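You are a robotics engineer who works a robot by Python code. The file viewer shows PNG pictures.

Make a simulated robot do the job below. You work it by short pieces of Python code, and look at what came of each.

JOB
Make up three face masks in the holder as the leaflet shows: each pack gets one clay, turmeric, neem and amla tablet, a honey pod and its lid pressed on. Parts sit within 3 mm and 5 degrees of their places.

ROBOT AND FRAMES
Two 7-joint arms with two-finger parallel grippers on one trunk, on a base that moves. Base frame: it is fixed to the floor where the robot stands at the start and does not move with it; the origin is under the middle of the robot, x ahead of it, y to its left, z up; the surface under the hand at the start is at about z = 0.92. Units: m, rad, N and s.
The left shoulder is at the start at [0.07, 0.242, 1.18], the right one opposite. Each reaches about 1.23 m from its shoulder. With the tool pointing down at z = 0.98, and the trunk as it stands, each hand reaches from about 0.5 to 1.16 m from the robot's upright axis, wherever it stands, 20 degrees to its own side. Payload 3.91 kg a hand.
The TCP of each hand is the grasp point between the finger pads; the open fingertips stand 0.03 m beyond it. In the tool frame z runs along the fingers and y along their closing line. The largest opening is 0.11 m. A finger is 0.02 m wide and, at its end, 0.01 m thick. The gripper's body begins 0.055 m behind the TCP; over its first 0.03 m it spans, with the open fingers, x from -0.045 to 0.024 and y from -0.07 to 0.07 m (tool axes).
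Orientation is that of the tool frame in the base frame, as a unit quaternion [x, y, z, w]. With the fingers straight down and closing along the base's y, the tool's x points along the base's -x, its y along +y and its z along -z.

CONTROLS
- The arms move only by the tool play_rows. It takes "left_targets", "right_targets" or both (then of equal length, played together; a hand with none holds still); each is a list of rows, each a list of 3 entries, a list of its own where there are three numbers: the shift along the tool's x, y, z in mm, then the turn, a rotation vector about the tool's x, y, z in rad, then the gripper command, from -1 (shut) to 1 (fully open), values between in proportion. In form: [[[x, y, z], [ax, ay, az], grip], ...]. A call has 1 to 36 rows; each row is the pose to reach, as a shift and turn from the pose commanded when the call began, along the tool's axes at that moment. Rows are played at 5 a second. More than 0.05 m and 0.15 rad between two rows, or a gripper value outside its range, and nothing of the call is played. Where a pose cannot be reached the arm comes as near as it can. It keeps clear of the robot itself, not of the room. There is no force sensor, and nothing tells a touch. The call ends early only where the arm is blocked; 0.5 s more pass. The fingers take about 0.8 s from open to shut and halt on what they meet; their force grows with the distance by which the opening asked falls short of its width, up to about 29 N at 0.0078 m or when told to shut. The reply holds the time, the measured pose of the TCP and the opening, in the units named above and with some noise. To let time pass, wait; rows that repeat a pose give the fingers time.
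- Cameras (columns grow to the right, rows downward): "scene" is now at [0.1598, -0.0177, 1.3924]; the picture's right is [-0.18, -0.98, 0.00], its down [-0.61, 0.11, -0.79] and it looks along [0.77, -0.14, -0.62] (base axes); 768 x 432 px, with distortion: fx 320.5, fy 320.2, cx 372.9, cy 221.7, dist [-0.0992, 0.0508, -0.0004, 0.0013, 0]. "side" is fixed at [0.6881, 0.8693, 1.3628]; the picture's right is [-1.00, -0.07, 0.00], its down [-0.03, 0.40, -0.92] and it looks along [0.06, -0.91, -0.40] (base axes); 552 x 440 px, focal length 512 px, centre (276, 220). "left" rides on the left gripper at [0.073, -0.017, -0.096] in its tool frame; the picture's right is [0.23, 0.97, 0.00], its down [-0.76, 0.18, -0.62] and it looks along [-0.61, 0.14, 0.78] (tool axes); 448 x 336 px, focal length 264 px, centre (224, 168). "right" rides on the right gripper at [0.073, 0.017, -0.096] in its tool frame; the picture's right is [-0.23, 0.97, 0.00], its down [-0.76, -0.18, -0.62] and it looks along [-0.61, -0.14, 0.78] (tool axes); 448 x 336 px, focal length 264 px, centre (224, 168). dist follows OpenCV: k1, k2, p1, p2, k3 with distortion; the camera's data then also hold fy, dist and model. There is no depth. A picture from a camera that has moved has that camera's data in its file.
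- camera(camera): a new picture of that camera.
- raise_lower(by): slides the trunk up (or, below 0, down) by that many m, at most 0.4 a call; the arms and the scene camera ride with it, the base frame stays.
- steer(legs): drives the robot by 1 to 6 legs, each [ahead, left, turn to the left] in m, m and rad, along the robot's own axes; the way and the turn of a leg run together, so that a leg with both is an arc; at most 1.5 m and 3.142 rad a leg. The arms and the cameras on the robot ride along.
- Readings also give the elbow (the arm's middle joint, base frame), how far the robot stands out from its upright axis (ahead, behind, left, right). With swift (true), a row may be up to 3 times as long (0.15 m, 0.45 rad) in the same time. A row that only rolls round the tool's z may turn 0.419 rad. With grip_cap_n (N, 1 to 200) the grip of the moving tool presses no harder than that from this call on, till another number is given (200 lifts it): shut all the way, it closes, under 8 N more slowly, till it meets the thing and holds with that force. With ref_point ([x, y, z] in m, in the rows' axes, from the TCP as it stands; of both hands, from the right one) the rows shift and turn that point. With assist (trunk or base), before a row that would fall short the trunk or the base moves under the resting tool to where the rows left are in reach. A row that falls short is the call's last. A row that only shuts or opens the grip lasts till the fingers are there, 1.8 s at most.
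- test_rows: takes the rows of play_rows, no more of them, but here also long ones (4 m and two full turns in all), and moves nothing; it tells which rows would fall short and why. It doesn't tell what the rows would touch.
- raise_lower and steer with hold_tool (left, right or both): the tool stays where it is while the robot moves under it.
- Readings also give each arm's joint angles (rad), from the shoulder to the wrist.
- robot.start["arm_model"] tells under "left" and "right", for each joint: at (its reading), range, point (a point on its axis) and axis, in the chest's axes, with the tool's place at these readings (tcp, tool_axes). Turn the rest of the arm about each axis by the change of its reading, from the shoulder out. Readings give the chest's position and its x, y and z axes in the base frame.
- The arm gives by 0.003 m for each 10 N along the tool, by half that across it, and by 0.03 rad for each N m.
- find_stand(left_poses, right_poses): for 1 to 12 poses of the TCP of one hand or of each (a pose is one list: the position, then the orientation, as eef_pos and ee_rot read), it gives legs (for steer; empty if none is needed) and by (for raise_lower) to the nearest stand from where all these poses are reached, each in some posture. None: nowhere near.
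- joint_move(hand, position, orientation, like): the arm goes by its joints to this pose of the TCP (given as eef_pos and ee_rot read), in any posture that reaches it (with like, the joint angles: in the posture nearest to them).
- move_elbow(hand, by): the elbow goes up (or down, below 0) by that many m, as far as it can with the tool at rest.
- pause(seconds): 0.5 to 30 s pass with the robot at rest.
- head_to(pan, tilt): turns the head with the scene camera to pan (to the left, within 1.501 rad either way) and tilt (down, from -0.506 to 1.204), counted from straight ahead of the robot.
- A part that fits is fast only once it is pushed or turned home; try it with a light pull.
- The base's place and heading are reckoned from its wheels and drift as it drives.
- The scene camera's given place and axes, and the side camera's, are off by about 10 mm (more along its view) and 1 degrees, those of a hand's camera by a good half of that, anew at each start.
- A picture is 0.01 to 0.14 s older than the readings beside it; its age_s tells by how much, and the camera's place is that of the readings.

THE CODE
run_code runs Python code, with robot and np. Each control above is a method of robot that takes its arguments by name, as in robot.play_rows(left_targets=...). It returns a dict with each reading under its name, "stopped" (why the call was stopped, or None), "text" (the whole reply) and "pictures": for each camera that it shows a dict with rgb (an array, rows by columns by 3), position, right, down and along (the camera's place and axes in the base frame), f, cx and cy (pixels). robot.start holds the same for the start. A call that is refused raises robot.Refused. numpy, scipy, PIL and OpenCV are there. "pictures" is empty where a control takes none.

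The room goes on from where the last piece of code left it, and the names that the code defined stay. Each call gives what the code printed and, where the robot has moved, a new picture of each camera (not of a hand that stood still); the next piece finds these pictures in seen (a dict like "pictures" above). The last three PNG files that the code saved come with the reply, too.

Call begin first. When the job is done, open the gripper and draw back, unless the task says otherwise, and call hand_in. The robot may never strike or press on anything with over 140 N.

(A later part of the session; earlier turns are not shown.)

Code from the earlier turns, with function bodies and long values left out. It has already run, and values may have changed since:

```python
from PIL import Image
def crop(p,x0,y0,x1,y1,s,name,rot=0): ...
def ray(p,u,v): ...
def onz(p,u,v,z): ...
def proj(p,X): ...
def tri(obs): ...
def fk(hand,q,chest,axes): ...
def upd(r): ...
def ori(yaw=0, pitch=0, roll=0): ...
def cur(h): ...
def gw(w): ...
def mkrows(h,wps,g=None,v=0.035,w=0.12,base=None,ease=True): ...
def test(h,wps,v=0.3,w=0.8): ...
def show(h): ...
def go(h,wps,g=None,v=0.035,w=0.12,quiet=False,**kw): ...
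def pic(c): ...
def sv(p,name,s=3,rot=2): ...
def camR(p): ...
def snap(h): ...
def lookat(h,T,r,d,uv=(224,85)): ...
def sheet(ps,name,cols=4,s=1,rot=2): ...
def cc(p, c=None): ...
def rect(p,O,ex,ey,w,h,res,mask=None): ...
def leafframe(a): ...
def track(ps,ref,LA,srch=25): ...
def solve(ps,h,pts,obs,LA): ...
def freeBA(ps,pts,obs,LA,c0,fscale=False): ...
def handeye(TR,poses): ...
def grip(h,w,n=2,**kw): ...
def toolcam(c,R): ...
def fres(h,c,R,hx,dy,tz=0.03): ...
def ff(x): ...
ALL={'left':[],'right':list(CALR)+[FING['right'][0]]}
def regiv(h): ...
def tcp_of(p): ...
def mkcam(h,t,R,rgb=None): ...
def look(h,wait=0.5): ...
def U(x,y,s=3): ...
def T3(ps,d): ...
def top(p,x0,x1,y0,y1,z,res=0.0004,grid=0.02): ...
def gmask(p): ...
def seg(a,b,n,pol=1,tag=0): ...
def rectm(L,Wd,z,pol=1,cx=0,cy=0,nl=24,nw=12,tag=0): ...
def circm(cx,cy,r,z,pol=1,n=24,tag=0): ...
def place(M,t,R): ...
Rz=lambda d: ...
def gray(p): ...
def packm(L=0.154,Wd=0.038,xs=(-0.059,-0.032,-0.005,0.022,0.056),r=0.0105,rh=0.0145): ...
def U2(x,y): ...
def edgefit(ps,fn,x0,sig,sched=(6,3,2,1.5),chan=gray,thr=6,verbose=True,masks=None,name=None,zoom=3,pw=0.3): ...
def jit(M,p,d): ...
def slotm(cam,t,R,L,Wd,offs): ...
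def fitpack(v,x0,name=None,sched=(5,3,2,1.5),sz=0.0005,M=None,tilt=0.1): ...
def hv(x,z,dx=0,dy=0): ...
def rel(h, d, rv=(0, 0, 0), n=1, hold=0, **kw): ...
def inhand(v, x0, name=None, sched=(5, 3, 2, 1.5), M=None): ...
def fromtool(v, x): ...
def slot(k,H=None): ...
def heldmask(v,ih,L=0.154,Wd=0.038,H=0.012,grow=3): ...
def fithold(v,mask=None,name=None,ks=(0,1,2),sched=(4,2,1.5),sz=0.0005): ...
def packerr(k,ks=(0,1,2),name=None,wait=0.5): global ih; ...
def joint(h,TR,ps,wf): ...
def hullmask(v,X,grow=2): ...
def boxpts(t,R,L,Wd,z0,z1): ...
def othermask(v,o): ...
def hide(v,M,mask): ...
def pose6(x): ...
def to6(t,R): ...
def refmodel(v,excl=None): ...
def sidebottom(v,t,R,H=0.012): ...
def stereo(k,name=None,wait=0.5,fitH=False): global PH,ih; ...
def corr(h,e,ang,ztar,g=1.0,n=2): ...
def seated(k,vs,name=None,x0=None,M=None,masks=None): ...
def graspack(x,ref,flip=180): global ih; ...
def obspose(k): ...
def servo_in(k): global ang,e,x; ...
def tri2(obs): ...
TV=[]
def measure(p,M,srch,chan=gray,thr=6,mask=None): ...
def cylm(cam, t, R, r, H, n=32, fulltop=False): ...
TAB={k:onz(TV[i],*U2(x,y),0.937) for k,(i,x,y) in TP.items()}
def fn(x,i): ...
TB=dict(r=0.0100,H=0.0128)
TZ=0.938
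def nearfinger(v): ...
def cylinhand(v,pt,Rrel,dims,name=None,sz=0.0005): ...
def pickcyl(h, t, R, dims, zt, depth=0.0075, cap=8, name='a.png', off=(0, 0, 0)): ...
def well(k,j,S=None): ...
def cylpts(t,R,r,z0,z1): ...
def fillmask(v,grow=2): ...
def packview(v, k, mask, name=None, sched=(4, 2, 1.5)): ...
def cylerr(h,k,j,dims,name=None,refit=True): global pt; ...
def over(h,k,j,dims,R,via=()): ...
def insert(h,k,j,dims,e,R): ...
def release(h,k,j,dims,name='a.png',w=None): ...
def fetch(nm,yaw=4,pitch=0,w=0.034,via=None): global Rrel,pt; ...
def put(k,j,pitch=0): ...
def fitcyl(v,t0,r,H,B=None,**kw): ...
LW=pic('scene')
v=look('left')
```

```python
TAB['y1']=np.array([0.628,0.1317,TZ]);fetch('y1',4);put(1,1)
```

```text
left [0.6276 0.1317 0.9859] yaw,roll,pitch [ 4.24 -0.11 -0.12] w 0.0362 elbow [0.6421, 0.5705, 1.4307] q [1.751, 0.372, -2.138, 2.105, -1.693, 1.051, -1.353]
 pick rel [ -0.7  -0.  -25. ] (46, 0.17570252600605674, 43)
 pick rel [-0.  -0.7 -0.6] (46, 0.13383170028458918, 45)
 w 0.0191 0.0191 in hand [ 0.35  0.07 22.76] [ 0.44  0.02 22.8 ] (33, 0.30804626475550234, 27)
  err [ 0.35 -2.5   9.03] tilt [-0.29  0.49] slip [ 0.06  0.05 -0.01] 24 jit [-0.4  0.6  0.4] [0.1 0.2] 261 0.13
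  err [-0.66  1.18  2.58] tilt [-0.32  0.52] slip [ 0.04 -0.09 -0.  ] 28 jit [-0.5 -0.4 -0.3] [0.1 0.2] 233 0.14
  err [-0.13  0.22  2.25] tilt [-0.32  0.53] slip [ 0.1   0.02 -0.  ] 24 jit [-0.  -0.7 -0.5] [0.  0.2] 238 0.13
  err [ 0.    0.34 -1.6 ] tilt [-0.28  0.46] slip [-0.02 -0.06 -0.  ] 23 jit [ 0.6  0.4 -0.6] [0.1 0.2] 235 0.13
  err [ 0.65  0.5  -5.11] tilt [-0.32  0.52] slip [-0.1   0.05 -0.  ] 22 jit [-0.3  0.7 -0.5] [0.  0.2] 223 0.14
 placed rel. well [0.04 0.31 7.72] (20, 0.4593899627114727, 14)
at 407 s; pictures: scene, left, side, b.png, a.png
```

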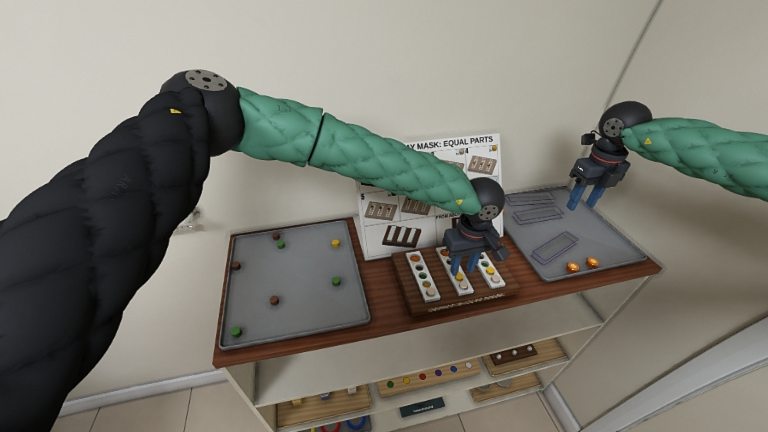

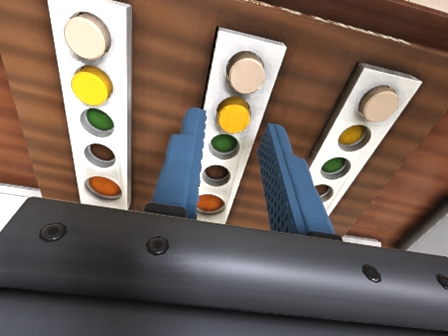

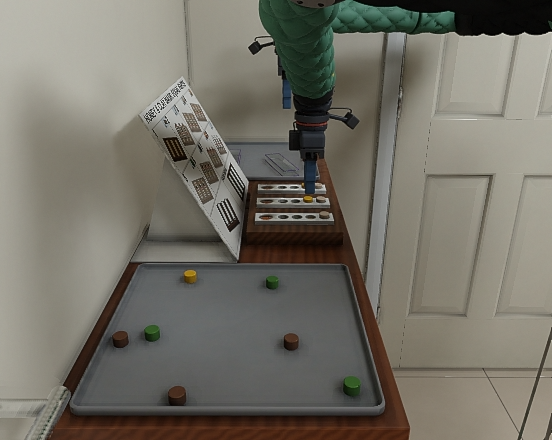

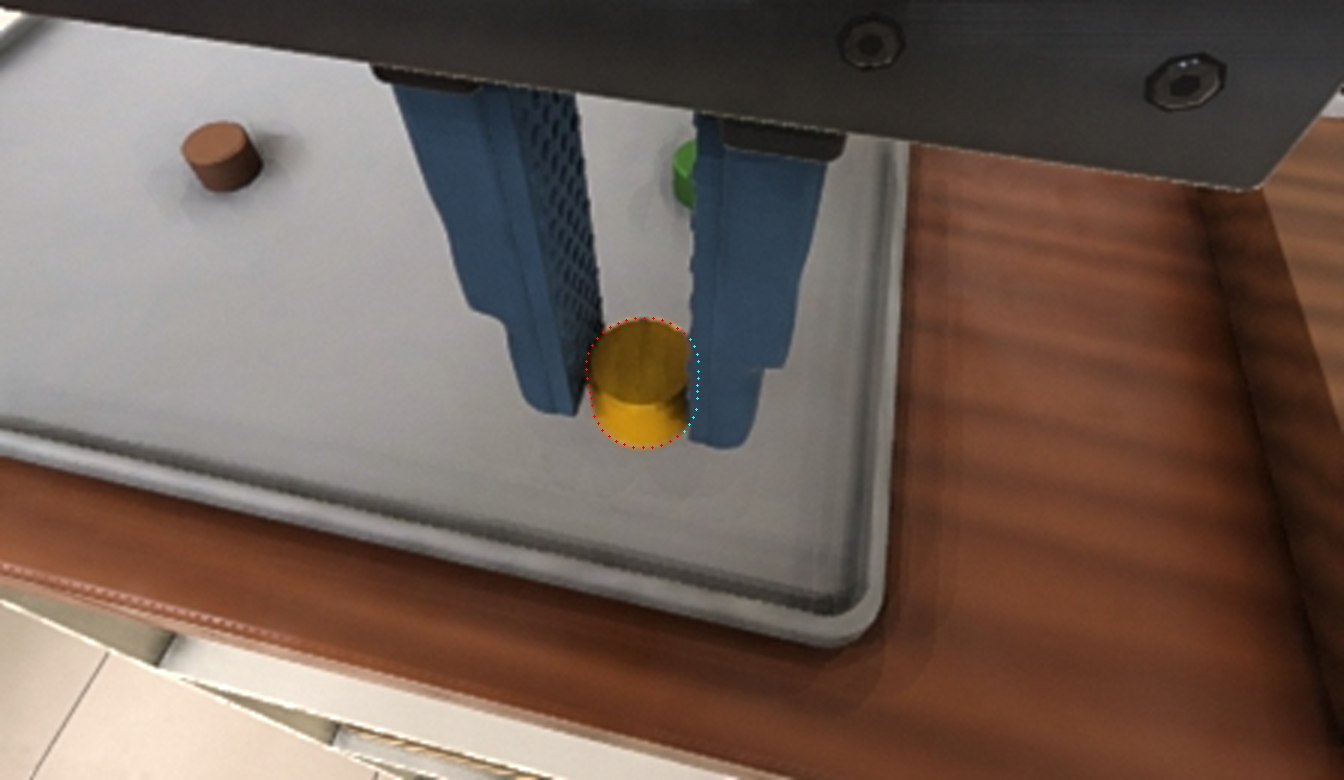

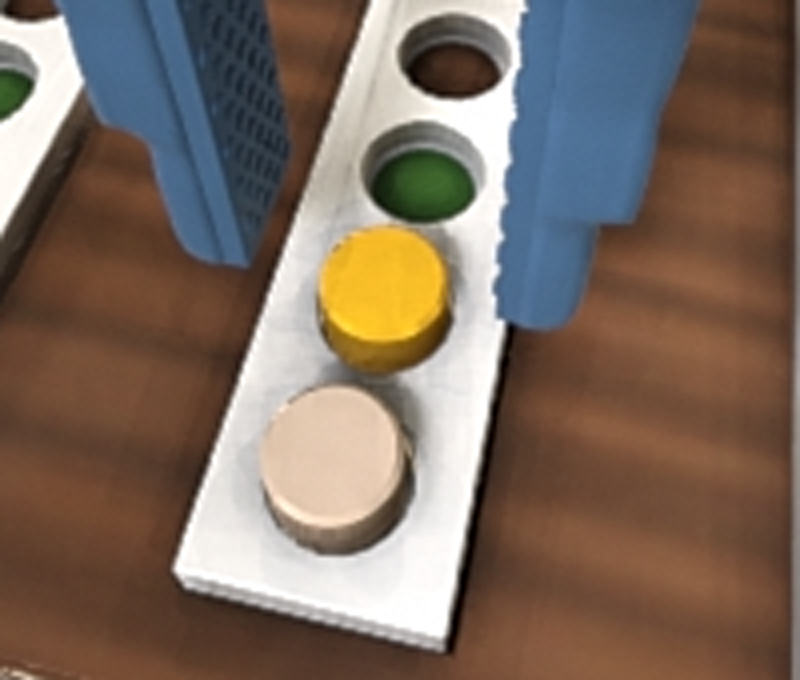

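```python
R=ori(-45,12);t=TAB['y3'];hov=np.r_[t[:2],TZ]-R.apply([0,0,0.0235])
p,_=cur('left')
go('left',[(np.r_[p[:2],1.05],None),([0.68,0.15,1.05],ori(-20,6)),([0.80,0.20,1.05],R),(hov+[0,0,0.07],R)],g=gw(0.034))
go('left',[(hov+[0,0,0.028],R)],v=0.012)
crop(pic('scene'),270,120,420,290,6,'a.png');crop(pic('side'),100,60,300,320,4,'b.png')
```

```text
left [0.8677 0.1447 1.0316] yaw,roll,pitch [-44.79  -0.13  11.72] w 0.0342 elbow [0.6329, 0.5879, 1.4318] q [1.759, 0.41, -2.072, 1.696, -1.548, 0.939, -2.66]
left [0.868  0.1426 0.9876] yaw,roll,pitch [-44.91   0.16  12.11] w 0.0342 elbow [0.6395, 0.5784, 1.407] q [1.703, 0.391, -2.096, 1.67, -1.613, 0.895, -2.634]
at 412 s; pictures: scene, left, side, a.png, b.png
```

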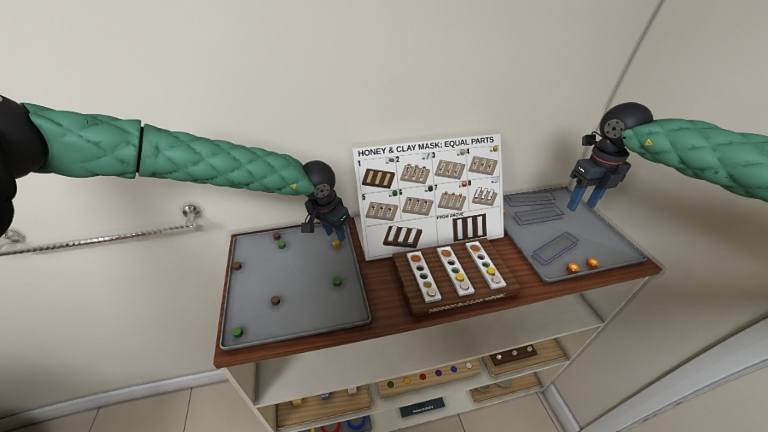

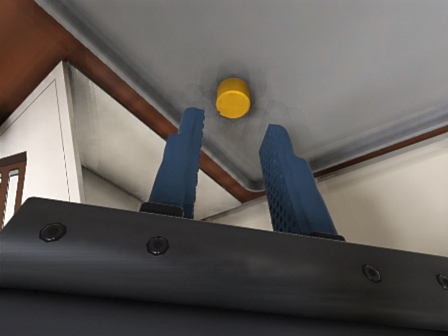

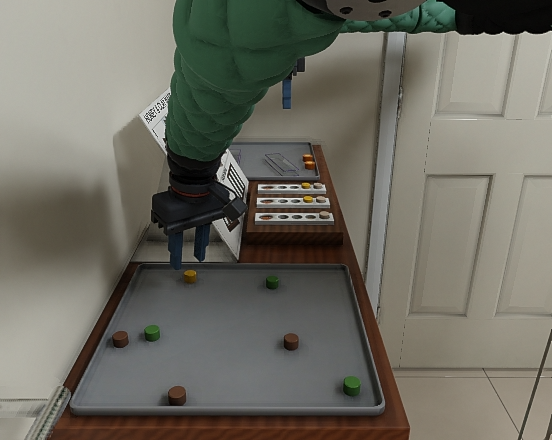

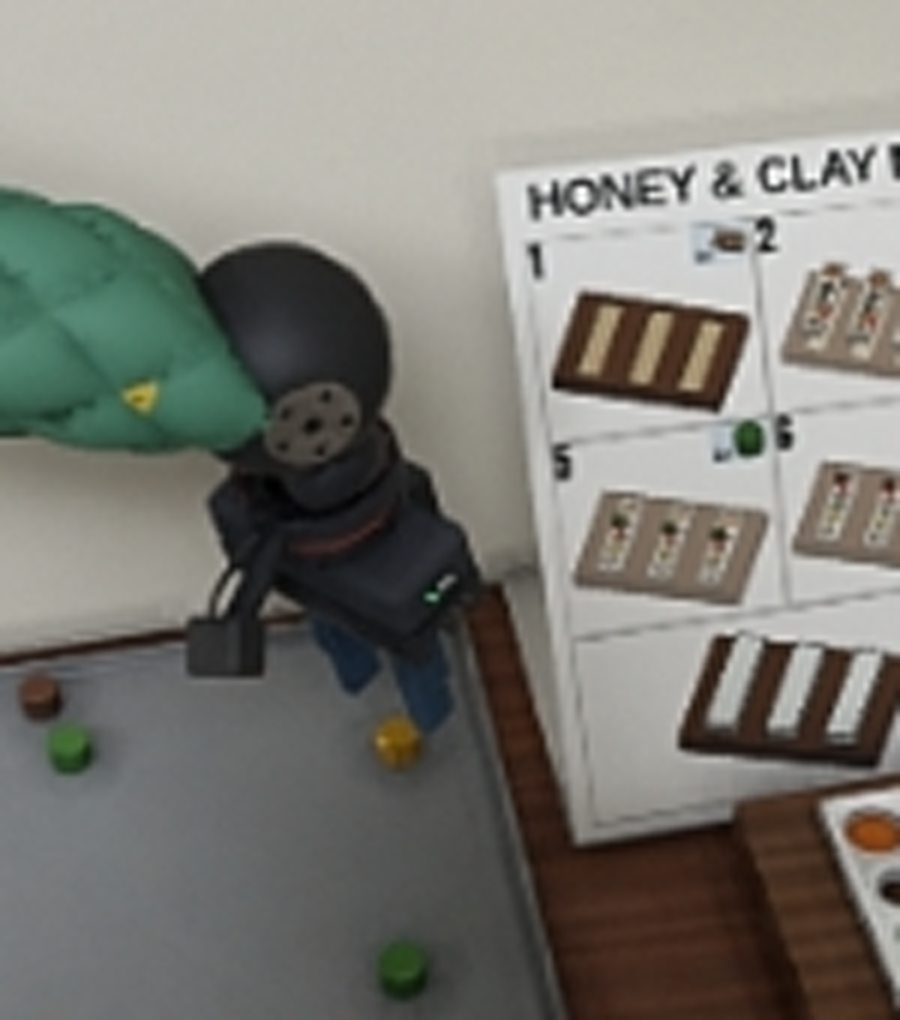

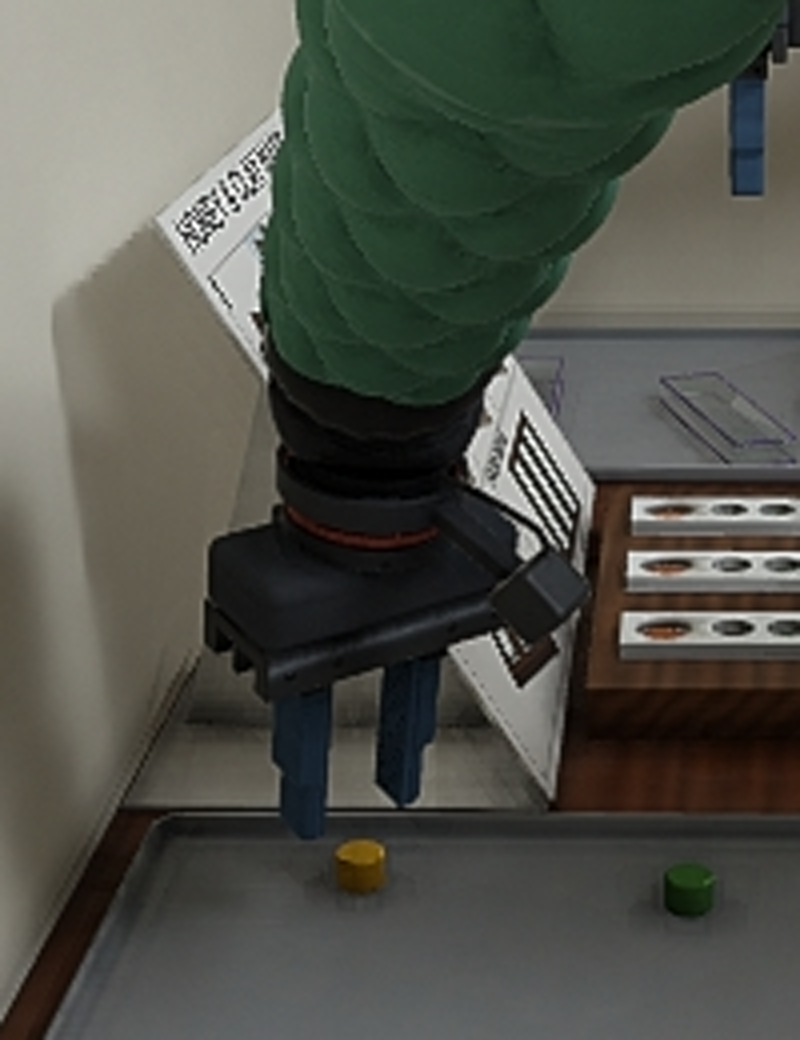

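```python
pt,Rrel=pickcyl('left',t,R,TB,TZ,depth=0.0062,name='b.png')
go('left',[([0.80,0.20,1.04],None)],v=0.025)
put(0,1,12)
```

```text
pick rel [ -7.    1.2 -25.9] (46, 0.1336220711468023, 45)
 pick rel [-0.3 -0.3 -0.1] (45, 0.1634390164743935, 41)
 w 0.019 0.019 in hand [-0.14 -0.09 24.33] [-0.06 -0.04 24.32] (33, 0.21882104392274232, 28)
left [0.7995 0.2023 1.0413] yaw,roll,pitch [-44.95  -0.2   12.13] w 0.019 elbow [0.6, 0.6568, 1.4529] q [1.813, 0.543, -2.119, 1.908, -1.634, 0.92, -2.569]
  err [-1.04  2.4   8.77] tilt [-0.09 -0.42] slip [ 0.03 -0.01 -0.01] 29 jit [ 0.  -0.2 -0. ] [ 0.  -0.1] 171 0.14
  err [1.31 0.18 3.63] tilt [-0.08 -0.44] slip [ 0.04  0.09 -0.01] 27 jit [ 0.4 -0.2 -0.2] [ 0.1 -0.1] 172 0.11
  err [-0.38 -0.45  2.06] tilt [-0.1  -0.45] slip [ 0.08  0.05 -0.01] 28 jit [-1.  -0.2 -0.2] [-0.  -0.1] 170 0.14
  err [-0.4  -0.47  2.1 ] tilt [-0.1  -0.45] slip [ 0.07  0.03 -0.01] 28 jit [-0.9 -0.2 -0.3] [ 0.  -0.1] 173 0.14
  err [-0.26  1.15  1.18] tilt [-0.15 -0.44] slip [ 0.04  0.03 -0.01] 28 jit [-0.2  0.2  0.3] [-0.  -0.1] 167 0.12
  err [0.22 0.31 2.26] tilt [-0.06 -0.43] slip [ 0.08  0.07 -0.01] 25 jit [-0.7 -0.2 -0.3] [ 0.  -0.1] 173 0.1
  err [ 0.87  0.58 -2.82] tilt [-0.1  -0.41] slip [-0.08  0.07 -0.01] 21 jit [-0.  0. -0.] [ 0.1 -0.1] 158 0.11
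  err [-0.08 -0.22 -4.21] tilt [-0.07 -0.42] slip [-0.25  0.04 -0.  ] 21 jit [-0.7  0.7  0.3] [ 0.1 -0. ] 155 0.13
 placed rel. well [ 0.04 -0.53  6.62] (20, 0.1901165302208632, 16)
at 434 s; pictures: scene, left, side, b.png, a.png
```

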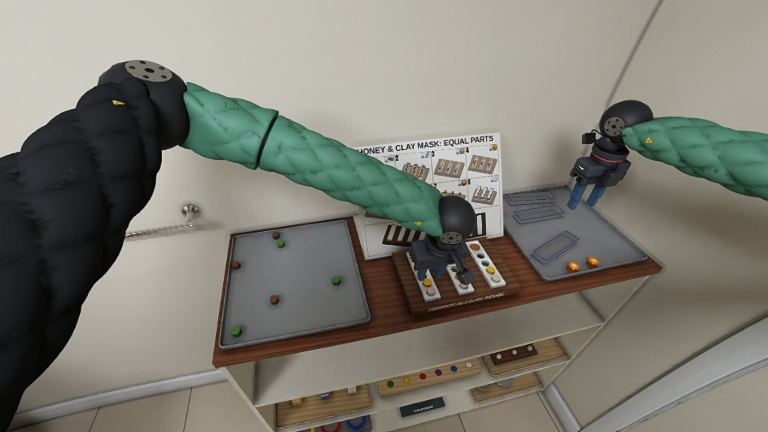

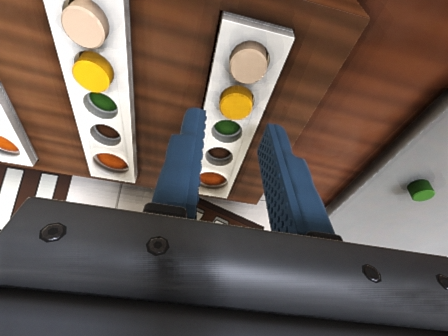

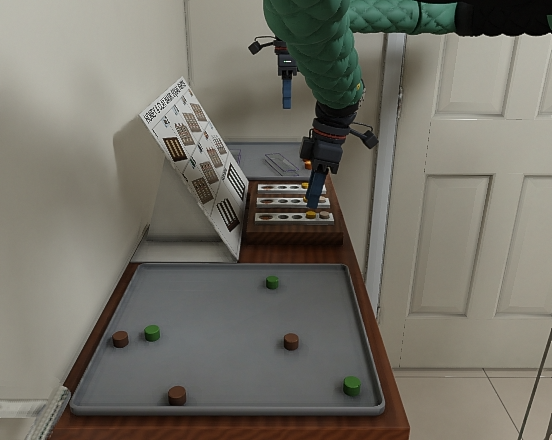

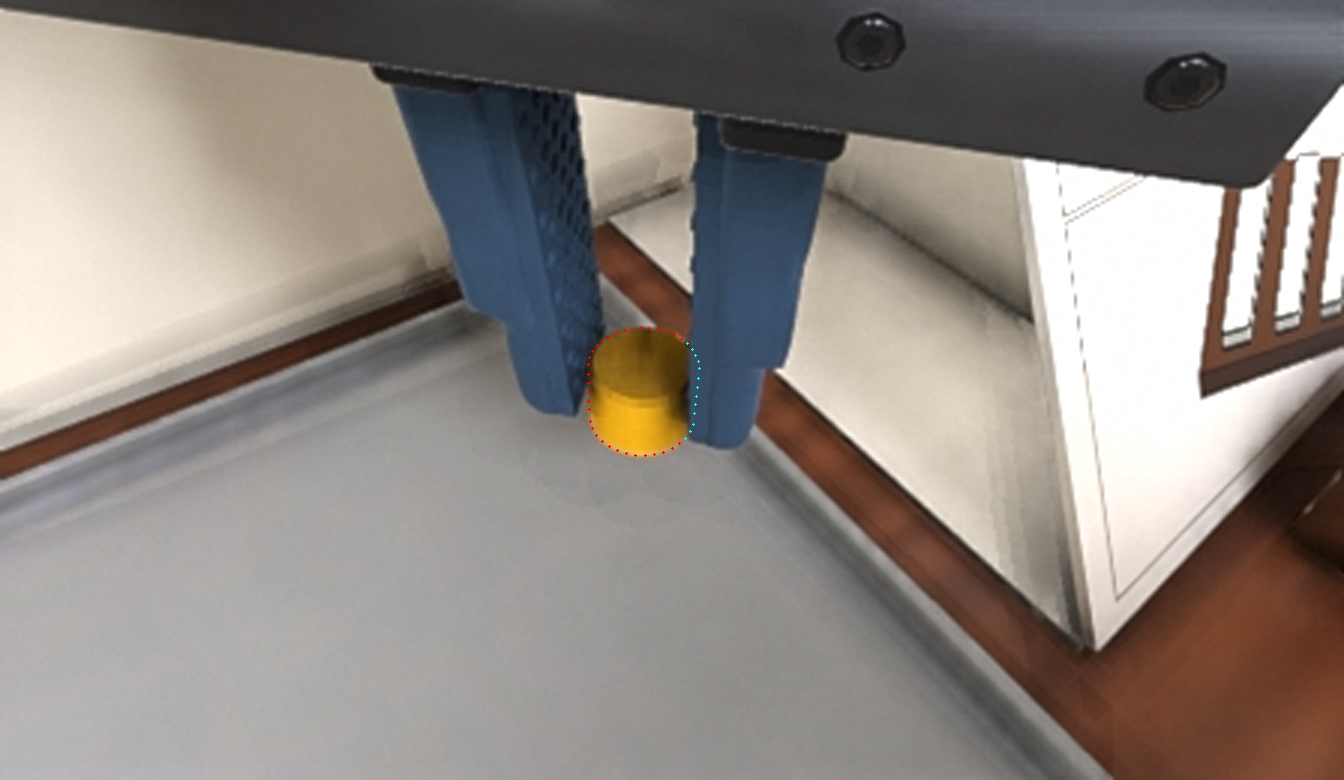

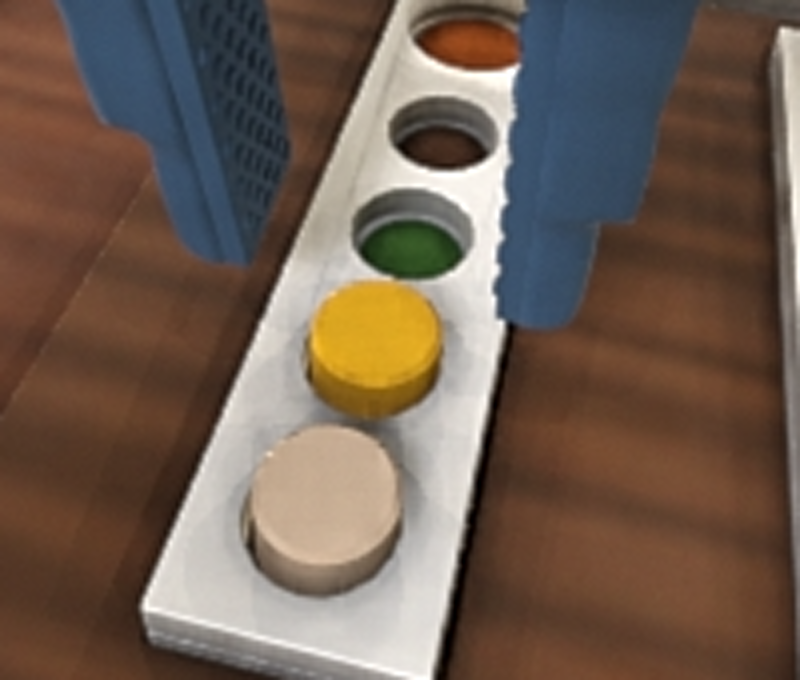

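```python
fetch('g1',4)
if put(2,2):
    import shutil;shutil.copy('a.png','c.png')
    fetch('g2',4,w=0.030);put(1,2)
```

```text
left [0.7289 0.1496 0.9907] yaw,roll,pitch [ 3.9   0.01 -0.23] w 0.0344 elbow [0.6366, 0.5994, 1.4013] q [1.7, 0.433, -2.054, 1.92, -1.609, 1.122, -1.607]
 pick rel [  3.1   3.  -30.1] (46, 0.16541992870603248, 40)
 pick rel [-1.2  1.8 -0.5] (45, 0.2829638206047308, 38)
 pick rel [ 0.1  0.2 -0.8] (45, 0.1941763278852632, 34)
 w 0.0191 0.019 in hand [ 0.19 -0.05 23.74] [ 0.06  0.03 23.75] (31, 0.09949282353913028, 26)
  err [-0.23 -0.76  7.84] tilt [-0.22  0.3 ] slip [ 0.08  0.07 -0.01] 25 jit [-0.7  1.1  0. ] [-0. -0.] 177 0.14
  err [0.5  0.51 3.53] tilt [-0.24  0.25] slip [ 0.12  0.12 -0.01] 22 jit [-0.  -0.2 -0. ] [-0.  -0.1] 173 0.16
  err [ 0.8  -0.39  2.62] tilt [-0.27  0.22] slip [ 0.11  0.15 -0.01] 23 jit [ 0.3 -0.  -0.6] [-0. -0.] 168 0.16
  err [-0.07 -0.35  2.01] tilt [-0.3   0.27] slip [ 0.11  0.19 -0.02] 26 jit [0.3 0.2 0.5] [-0.  -0.1] 171 0.13
  err [-0.23  0.86 -1.72] tilt [-0.26  0.29] slip [ 0.74 -0.25  0.  ] 18 jit [ 0.5  0.3 -0.2] [-0.  -0.1] 165 0.14
CHECK
at 455 s; pictures: scene, left, side, b.png
```

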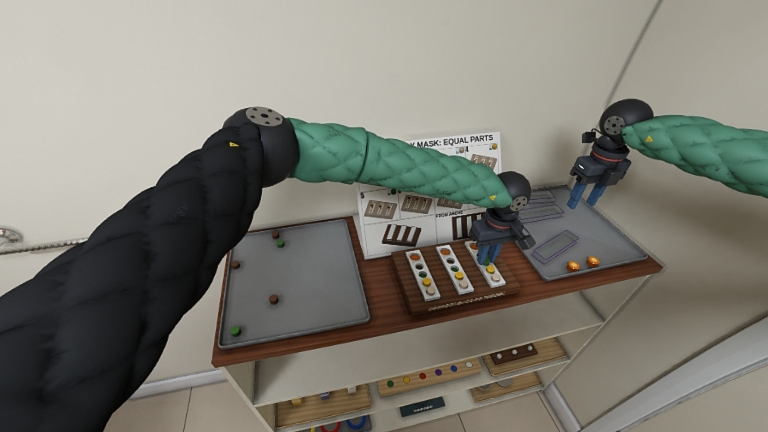

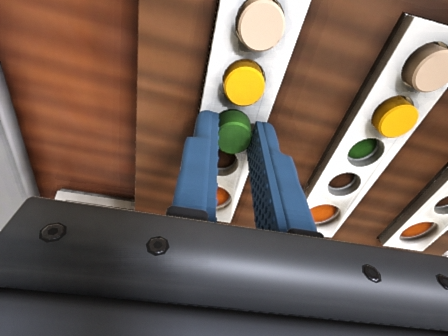

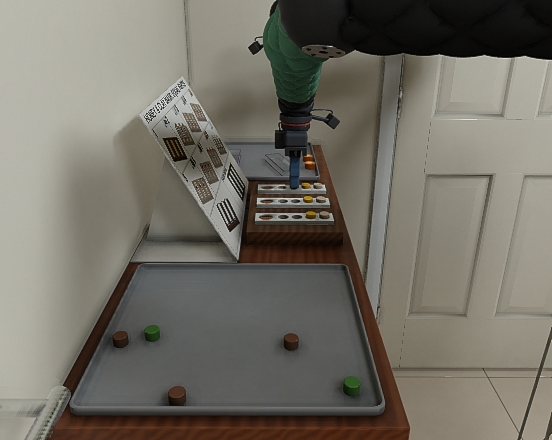

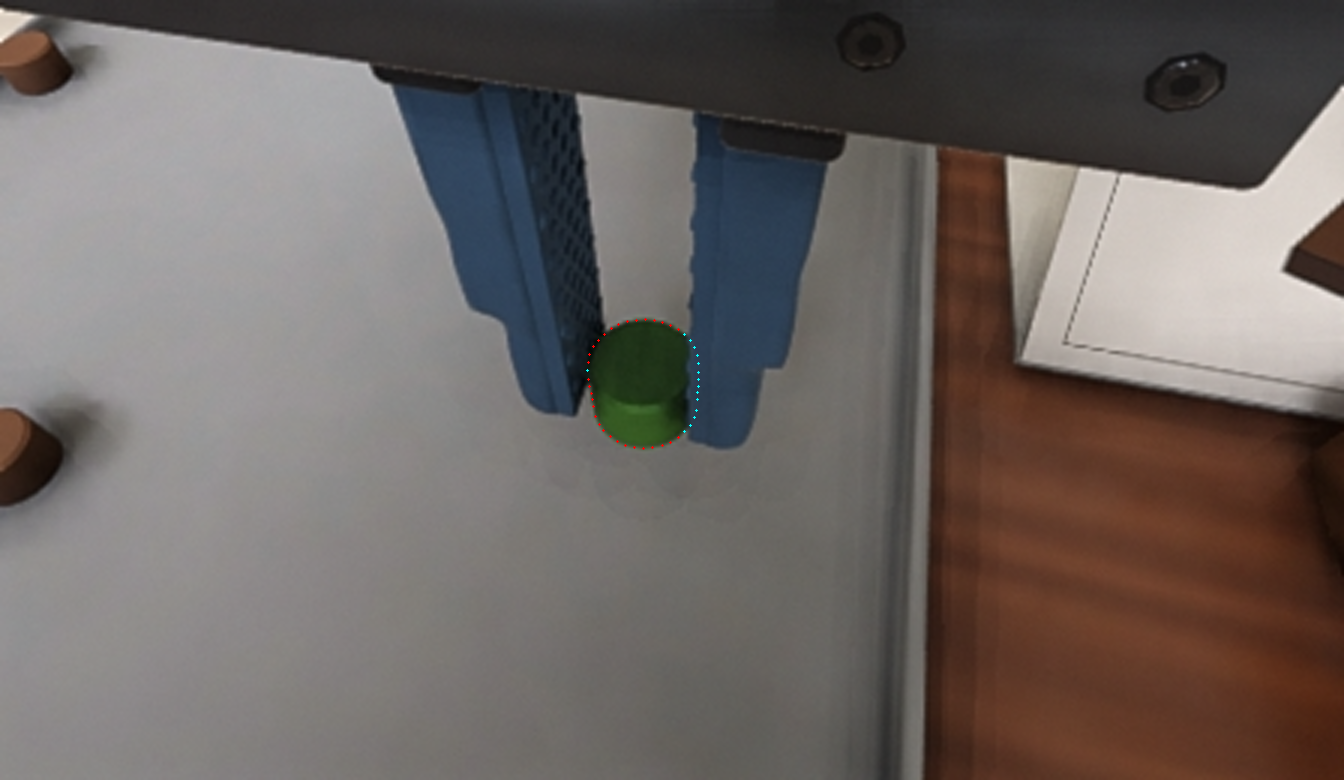

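```python
def cylinhand(v,pt,Rrel,dims,name=None,sz=0.0005,toponly=False):
    q=dict(v);q['nomask']=True
    def fn(x,i):
        M=cylm(q,v['t']+v['R'].apply(x),v['R']*Rrel,dims['r'],dims['H'])
        return M[:20] if toponly else M
    return edgefit([q],fn,pt,[0.003,0.0005,sz],sched=(3,2,1.5),pw=1,name=name,verbose=False,masks=[nearfinger(v)])
v=look('left');print((cylinhand(v,pt,Rrel,TB,sz=0.0002,toponly=True)-pt)*1000,edgefit.q)
sheet([ALL['left'][i]['rgb'][90:170,195:275] for i in(-3,-1)],'a.png',2,9)
```

```text
[-0.2163 -0.0822  0.0037] (15, 0.1456162361854264, 10)
at 456 s; pictures: scene, side, a.png
```

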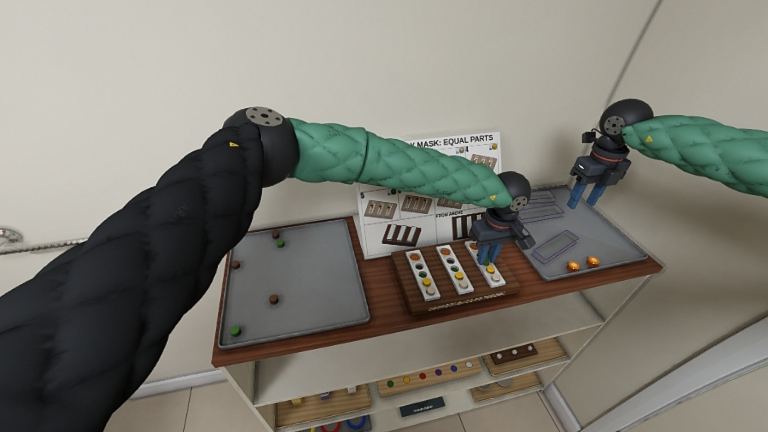

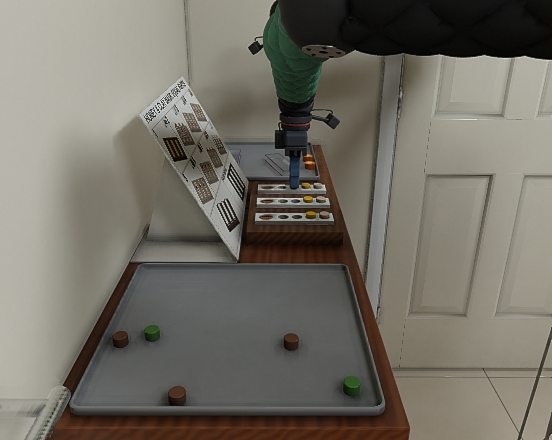

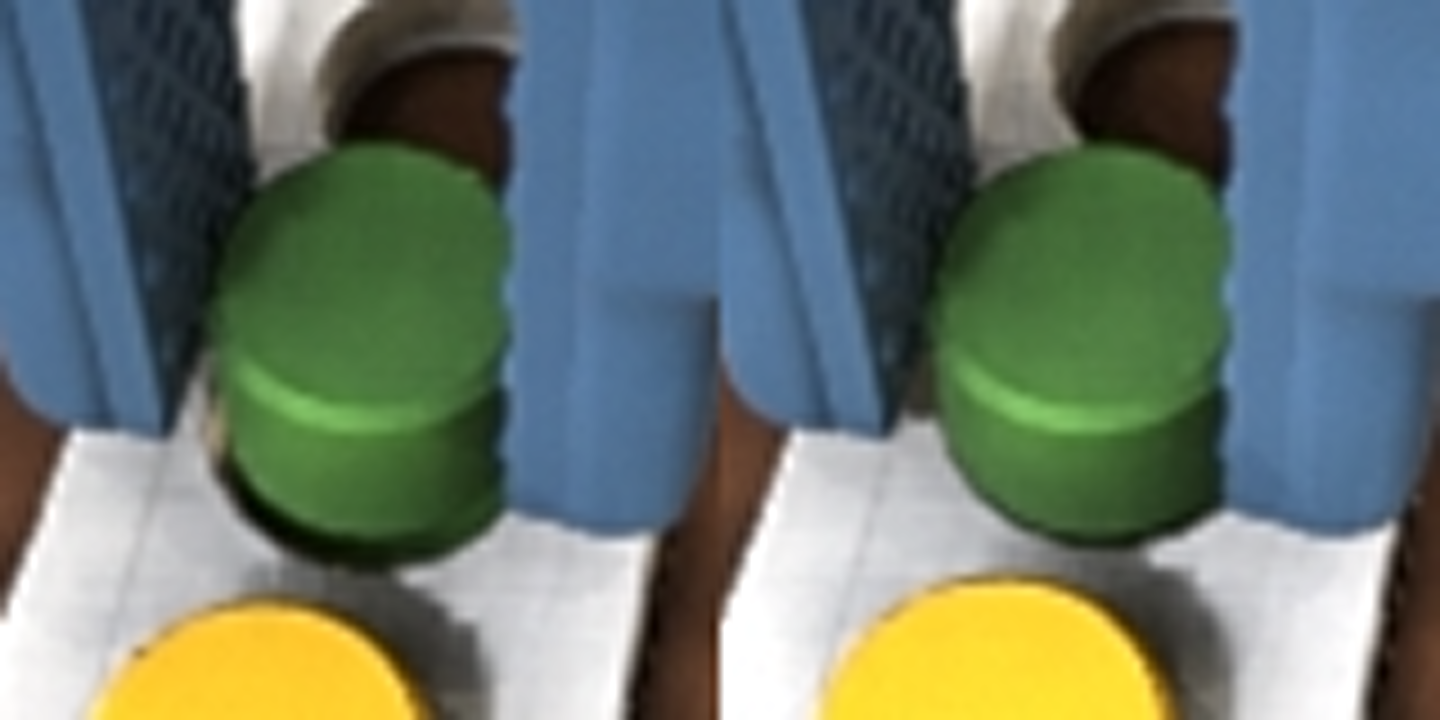

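```python
def cylerr(h,k,j,dims,name=None):
    v=look(h)
    p1=cylinhand(v,pt,Rrel,dims,sz=0.0002,toponly=True);q1=edgefit.q
    t=v['t']+v['R'].apply(pt);R=v['R']*Rrel
    m=fillmask(v)&hullmask(v,cylpts(t,R,dims['r'],0.001,-dims['H']-0.001),3)
    Sx,x=packview(v,k,m,name)
    e=t+R.apply([0,0,-dims['B']])-well(k,j,Sx)
    print('  err',np.round(e*1000,2),'tilt',np.round(np.degrees(R.apply([0,0,1])[:2]),1),'slip',np.round((p1-pt)*1000,2),q1[2],'pack',np.round(x[6:8]*1000,1),edgefit.q[2],round(edgefit.q[1],2))
    return e,p1-pt
import shutil
e,s_=cylerr('left',2,2,TB)
rel('left',np.r_[-0.5*e[:2],-0.006-e[2]],n=2);e,s_=cylerr('left',2,2,TB)
if np.linalg.norm(s_)<0.0008 and e[2]<-0.004:
    release('left',2,2,TB,name='c.png')
    fetch('g2',4,w=0.030);put(1,2)
```

```text
err [-0.16  0.81 -1.76] tilt [-0.3  0.3] slip [-0.21 -0.07  0.  ] 10 pack [-0. -0.] 164 0.15
  err [ 0.45 -0.12 -5.01] tilt [-0.2  0.2] slip [-0.37 -0.06  0.  ] 10 pack [-0.  -0.1] 158 0.11
 placed rel. well [-0.02 -0.19  6.6 ] (20, 0.06311449061372977, 18)
left [0.6192 0.3808 0.9896] yaw,roll,pitch [4.01 0.11 0.  ] w 0.0296 elbow [0.4762, 0.8165, 1.395] q [1.735, 0.93, -2.164, 2.265, -1.81, 1.155, -1.716]
 pick rel [ -0.6  -0.1 -29. ] (46, 0.18204421450752892, 41)
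 pick rel [ 1.2  1.  -1.2] (45, 0.21955623755985487, 41)
 pick rel [-1.1 -0.4  1. ] (45, 0.12496441701686496, 38)
 pick rel [ 0.   0.1 -0.7] (46, 0.1807662336703462, 37)
 w 0.019 0.019 in hand [ 0.15 -0.13 22.9 ] [ 0.15 -0.16 22.92] (32, 0.10564017180291672, 30)
  err [-0.7   2.29 10.2 ] tilt [-0.7 -0.3] slip [-0.09 -0.14  0.01] 10 pack [0.  0.2] 216 0.13
  err [-0.74  0.06  3.35] tilt [-0.7 -0.3] slip [-0.02 -0.18  0.01] 10 pack [0.  0.2] 207 0.11
  err [-0.43  0.    2.64] tilt [-0.7 -0.3] slip [-0.02 -0.18  0.01] 10 pack [0.  0.2] 203 0.11
  err [-0.81  0.31 -2.5 ] tilt [-0.8 -0.3] slip [-0.12 -0.12  0.01] 8 pack [0.  0.2] 199 0.14
  err [-0.84 -0.03 -5.45] tilt [-0.8 -0.3] slip [-0.06 -0.22  0.01] 9 pack [0. 0.] 195 0.12
 placed rel. well [-0.06  0.13  6.09] (20, 0.04897535573464582, 20)
at 487 s; pictures: scene, left, side, c.png, b.png, a.png
```

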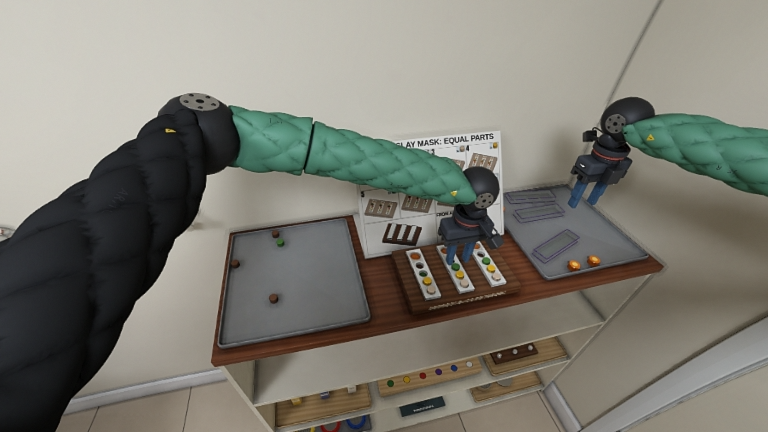

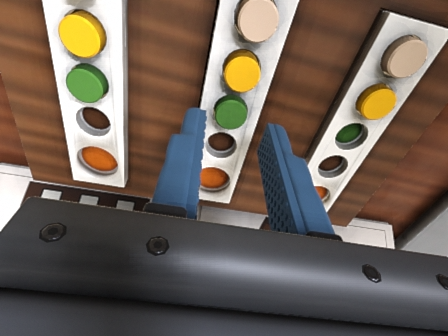

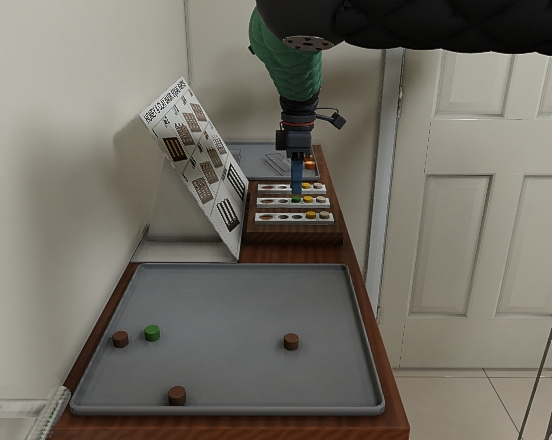

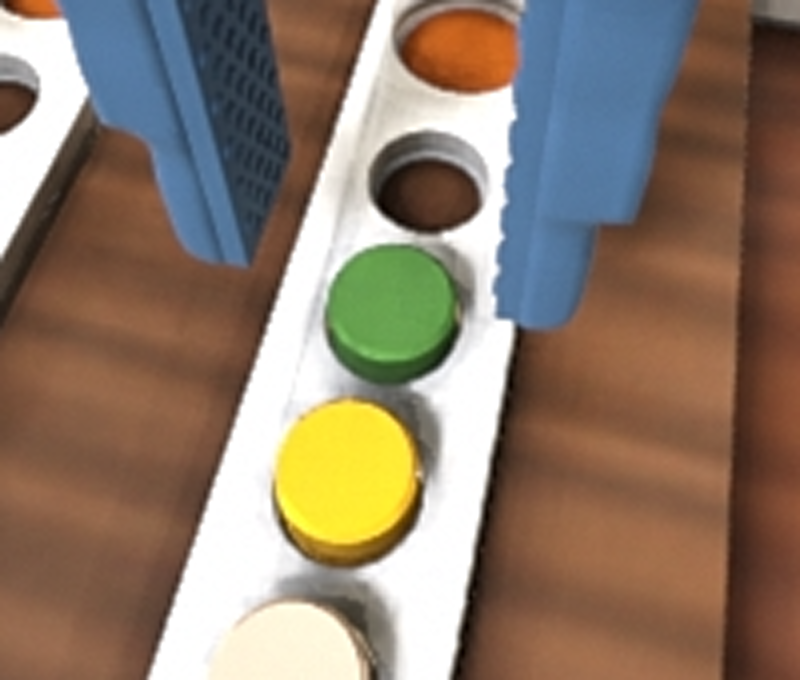

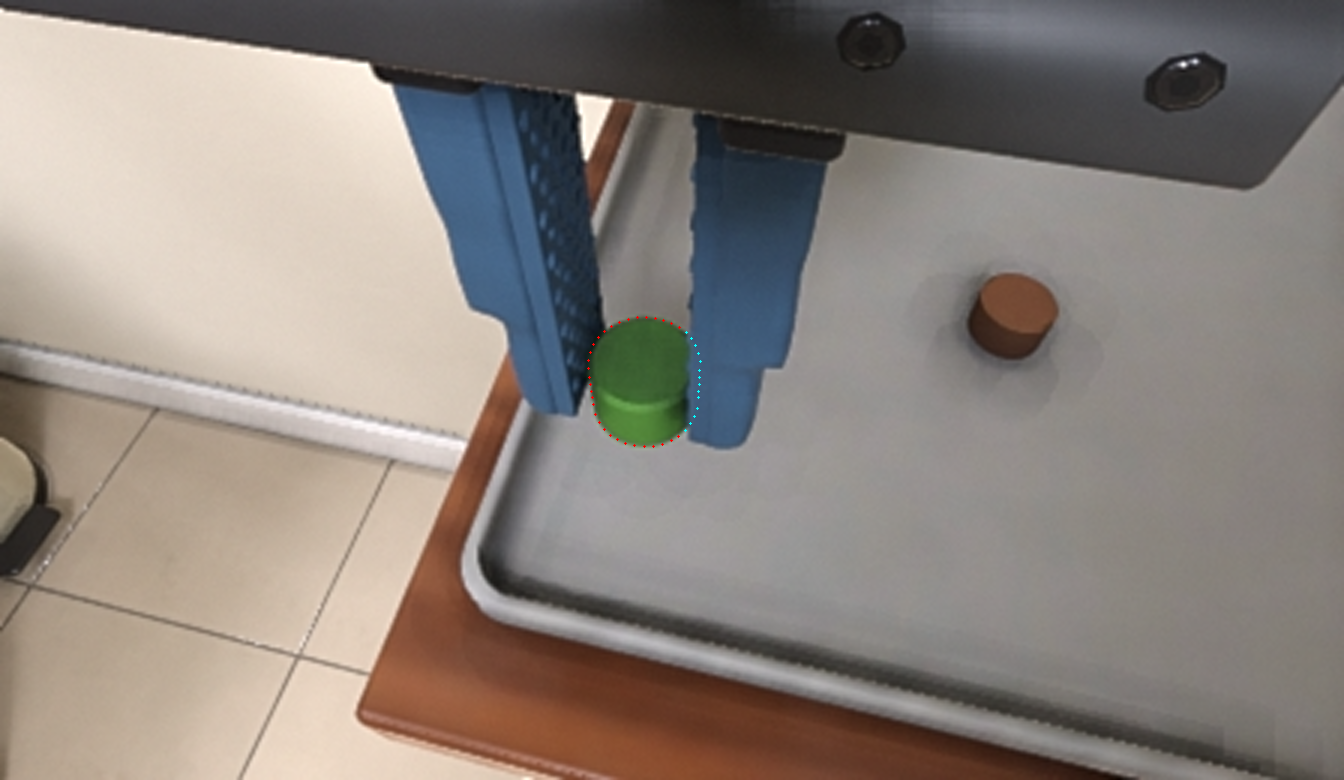

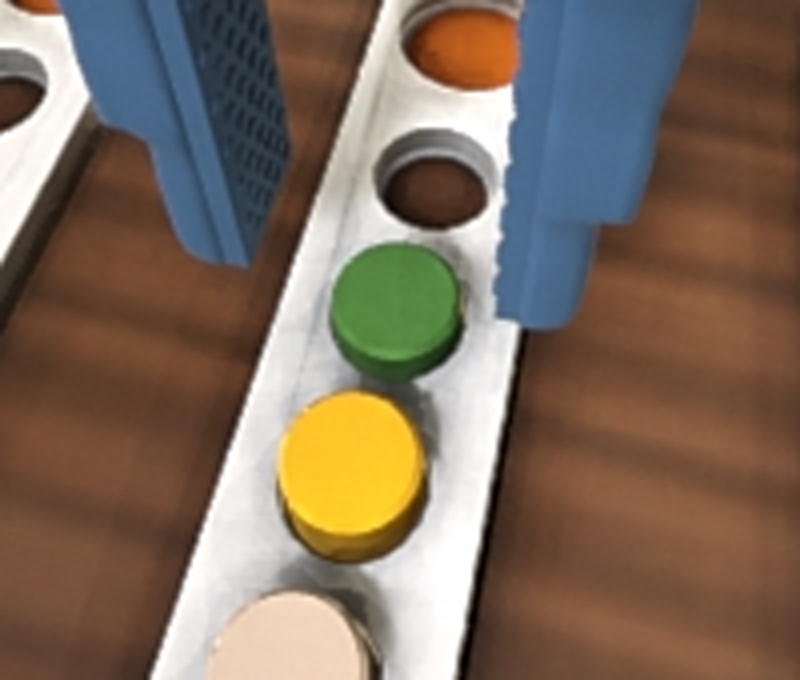

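```python
fetch('g3',4,w=0.032)
if put(0,2):
    shutil.copy('a.png','c.png')
    fetch('b1',4);put(2,3)
```

```text
left [0.8847 0.2953 0.9877] yaw,roll,pitch [ 4.01 -0.1  -0.35] w 0.0322 elbow [0.6007, 0.6731, 1.3745] q [1.648, 0.586, -1.998, 1.628, -1.527, 1.175, -2.053]
 pick rel [  1.4  -0.1 -27.3] (46, 0.12457680532684919, 45)
 pick rel [-0.3 -0.5  0.7] (46, 0.13277574447574522, 38)
 w 0.0193 0.0193 in hand [ 0.11 -0.04 21.66] [ 0.04  0.01 21.65] (33, 0.17829965758048186, 26)
  err [ 1.32 -1.55  8.8 ] tilt [0.1 0.7] slip [-0.29 -0.25  0.01] 12 pack [ 0. -0.] 123 0.11
  err [-1.38  0.19  3.9 ] tilt [0.1 0.7] slip [-0.28 -0.23  0.01] 11 pack [ 0. -0.] 107 0.14
  err [-1.09  0.25  3.39] tilt [0.  0.7] slip [-0.29 -0.22  0.01] 11 pack [ 0. -0.] 108 0.14
  err [-0.58  0.36  2.44] tilt [0.1 0.8] slip [-0.3  -0.2   0.01] 10 pack [ 0.  -0.1] 111 0.17
  err [ 0.69 -0.14  2.66] tilt [0.1 0.7] slip [-0.28 -0.21  0.01] 10 pack [ 0.  -0.1] 113 0.12
  err [-0.09  0.03  2.16] tilt [0.1 0.7] slip [-0.29 -0.21  0.01] 11 pack [0. 0.] 109 0.12
  err [ 0.46  0.27 -1.77] tilt [0.1 0.7] slip [-0.24 -0.2   0.01] 10 pack [0. 0.] 108 0.11
  err [ 0.25 -0.33 -4.4 ] tilt [0.  0.7] slip [-0.22 -0.26  0.01] 13 pack [0.1 0. ] 109 0.12
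 placed rel. well [ 0.09 -0.41  7.48] (20, 0.13451227276946734, 19)
left [0.6961 0.3007 0.9895] yaw,roll,pitch [ 4.01 -0.23  0.11] w 0.0342 elbow [0.5519, 0.7438, 1.3874] q [1.686, 0.74, -2.068, 2.087, -1.717, 1.157, -1.714]
 pick rel [ -1.7   1.3 -28.6] (46, 0.09564398648747585, 42)
 pick rel [ 1.8 -0.5  0.8] (46, 0.13844113161507204, 44)
 pick rel [-0.2 -0.3 -0.6] (46, 0.08102811876911228, 45)
 w 0.0192 0.0192 in hand [ 0.49 -0.16 23.06] [ 0.48 -0.14 23.08] (32, 0.1403284589310502, 27)
  err [ 2.22 -0.11 13.36] tilt [ 0. -0.] slip [-0.09 -0.2   0.01] 10 pack [-0.1  0. ] 146 0.12
  err [-0.73 -0.91  1.8 ] tilt [-0.  -0.1] slip [ 0.09  0.06 -0.  ] 11 pack [-0.  0.] 134 0.11
  err [-0.26 -0.08  0.94] tilt [-0.  -0.1] slip [ 0.08  0.1  -0.  ] 12 pack [-0.1 -0. ] 134 0.11
  err [ 0.36 -0.11 -1.09] tilt [ 0.1 -0.1] slip [ 0.04  0.08 -0.  ] 13 pack [-0. -0.] 130 0.11
  err [ 0.03 -0.13 -5.81] tilt [0. 0.] slip [ 0.    0.08 -0.  ] 14 pack [-0.1 -0.1] 127 0.13
 placed rel. well [0.05 0.18 7.65] (20, 0.0768955532052857, 20)
at 540 s; pictures: scene, left, side, c.png, b.png, a.png
```

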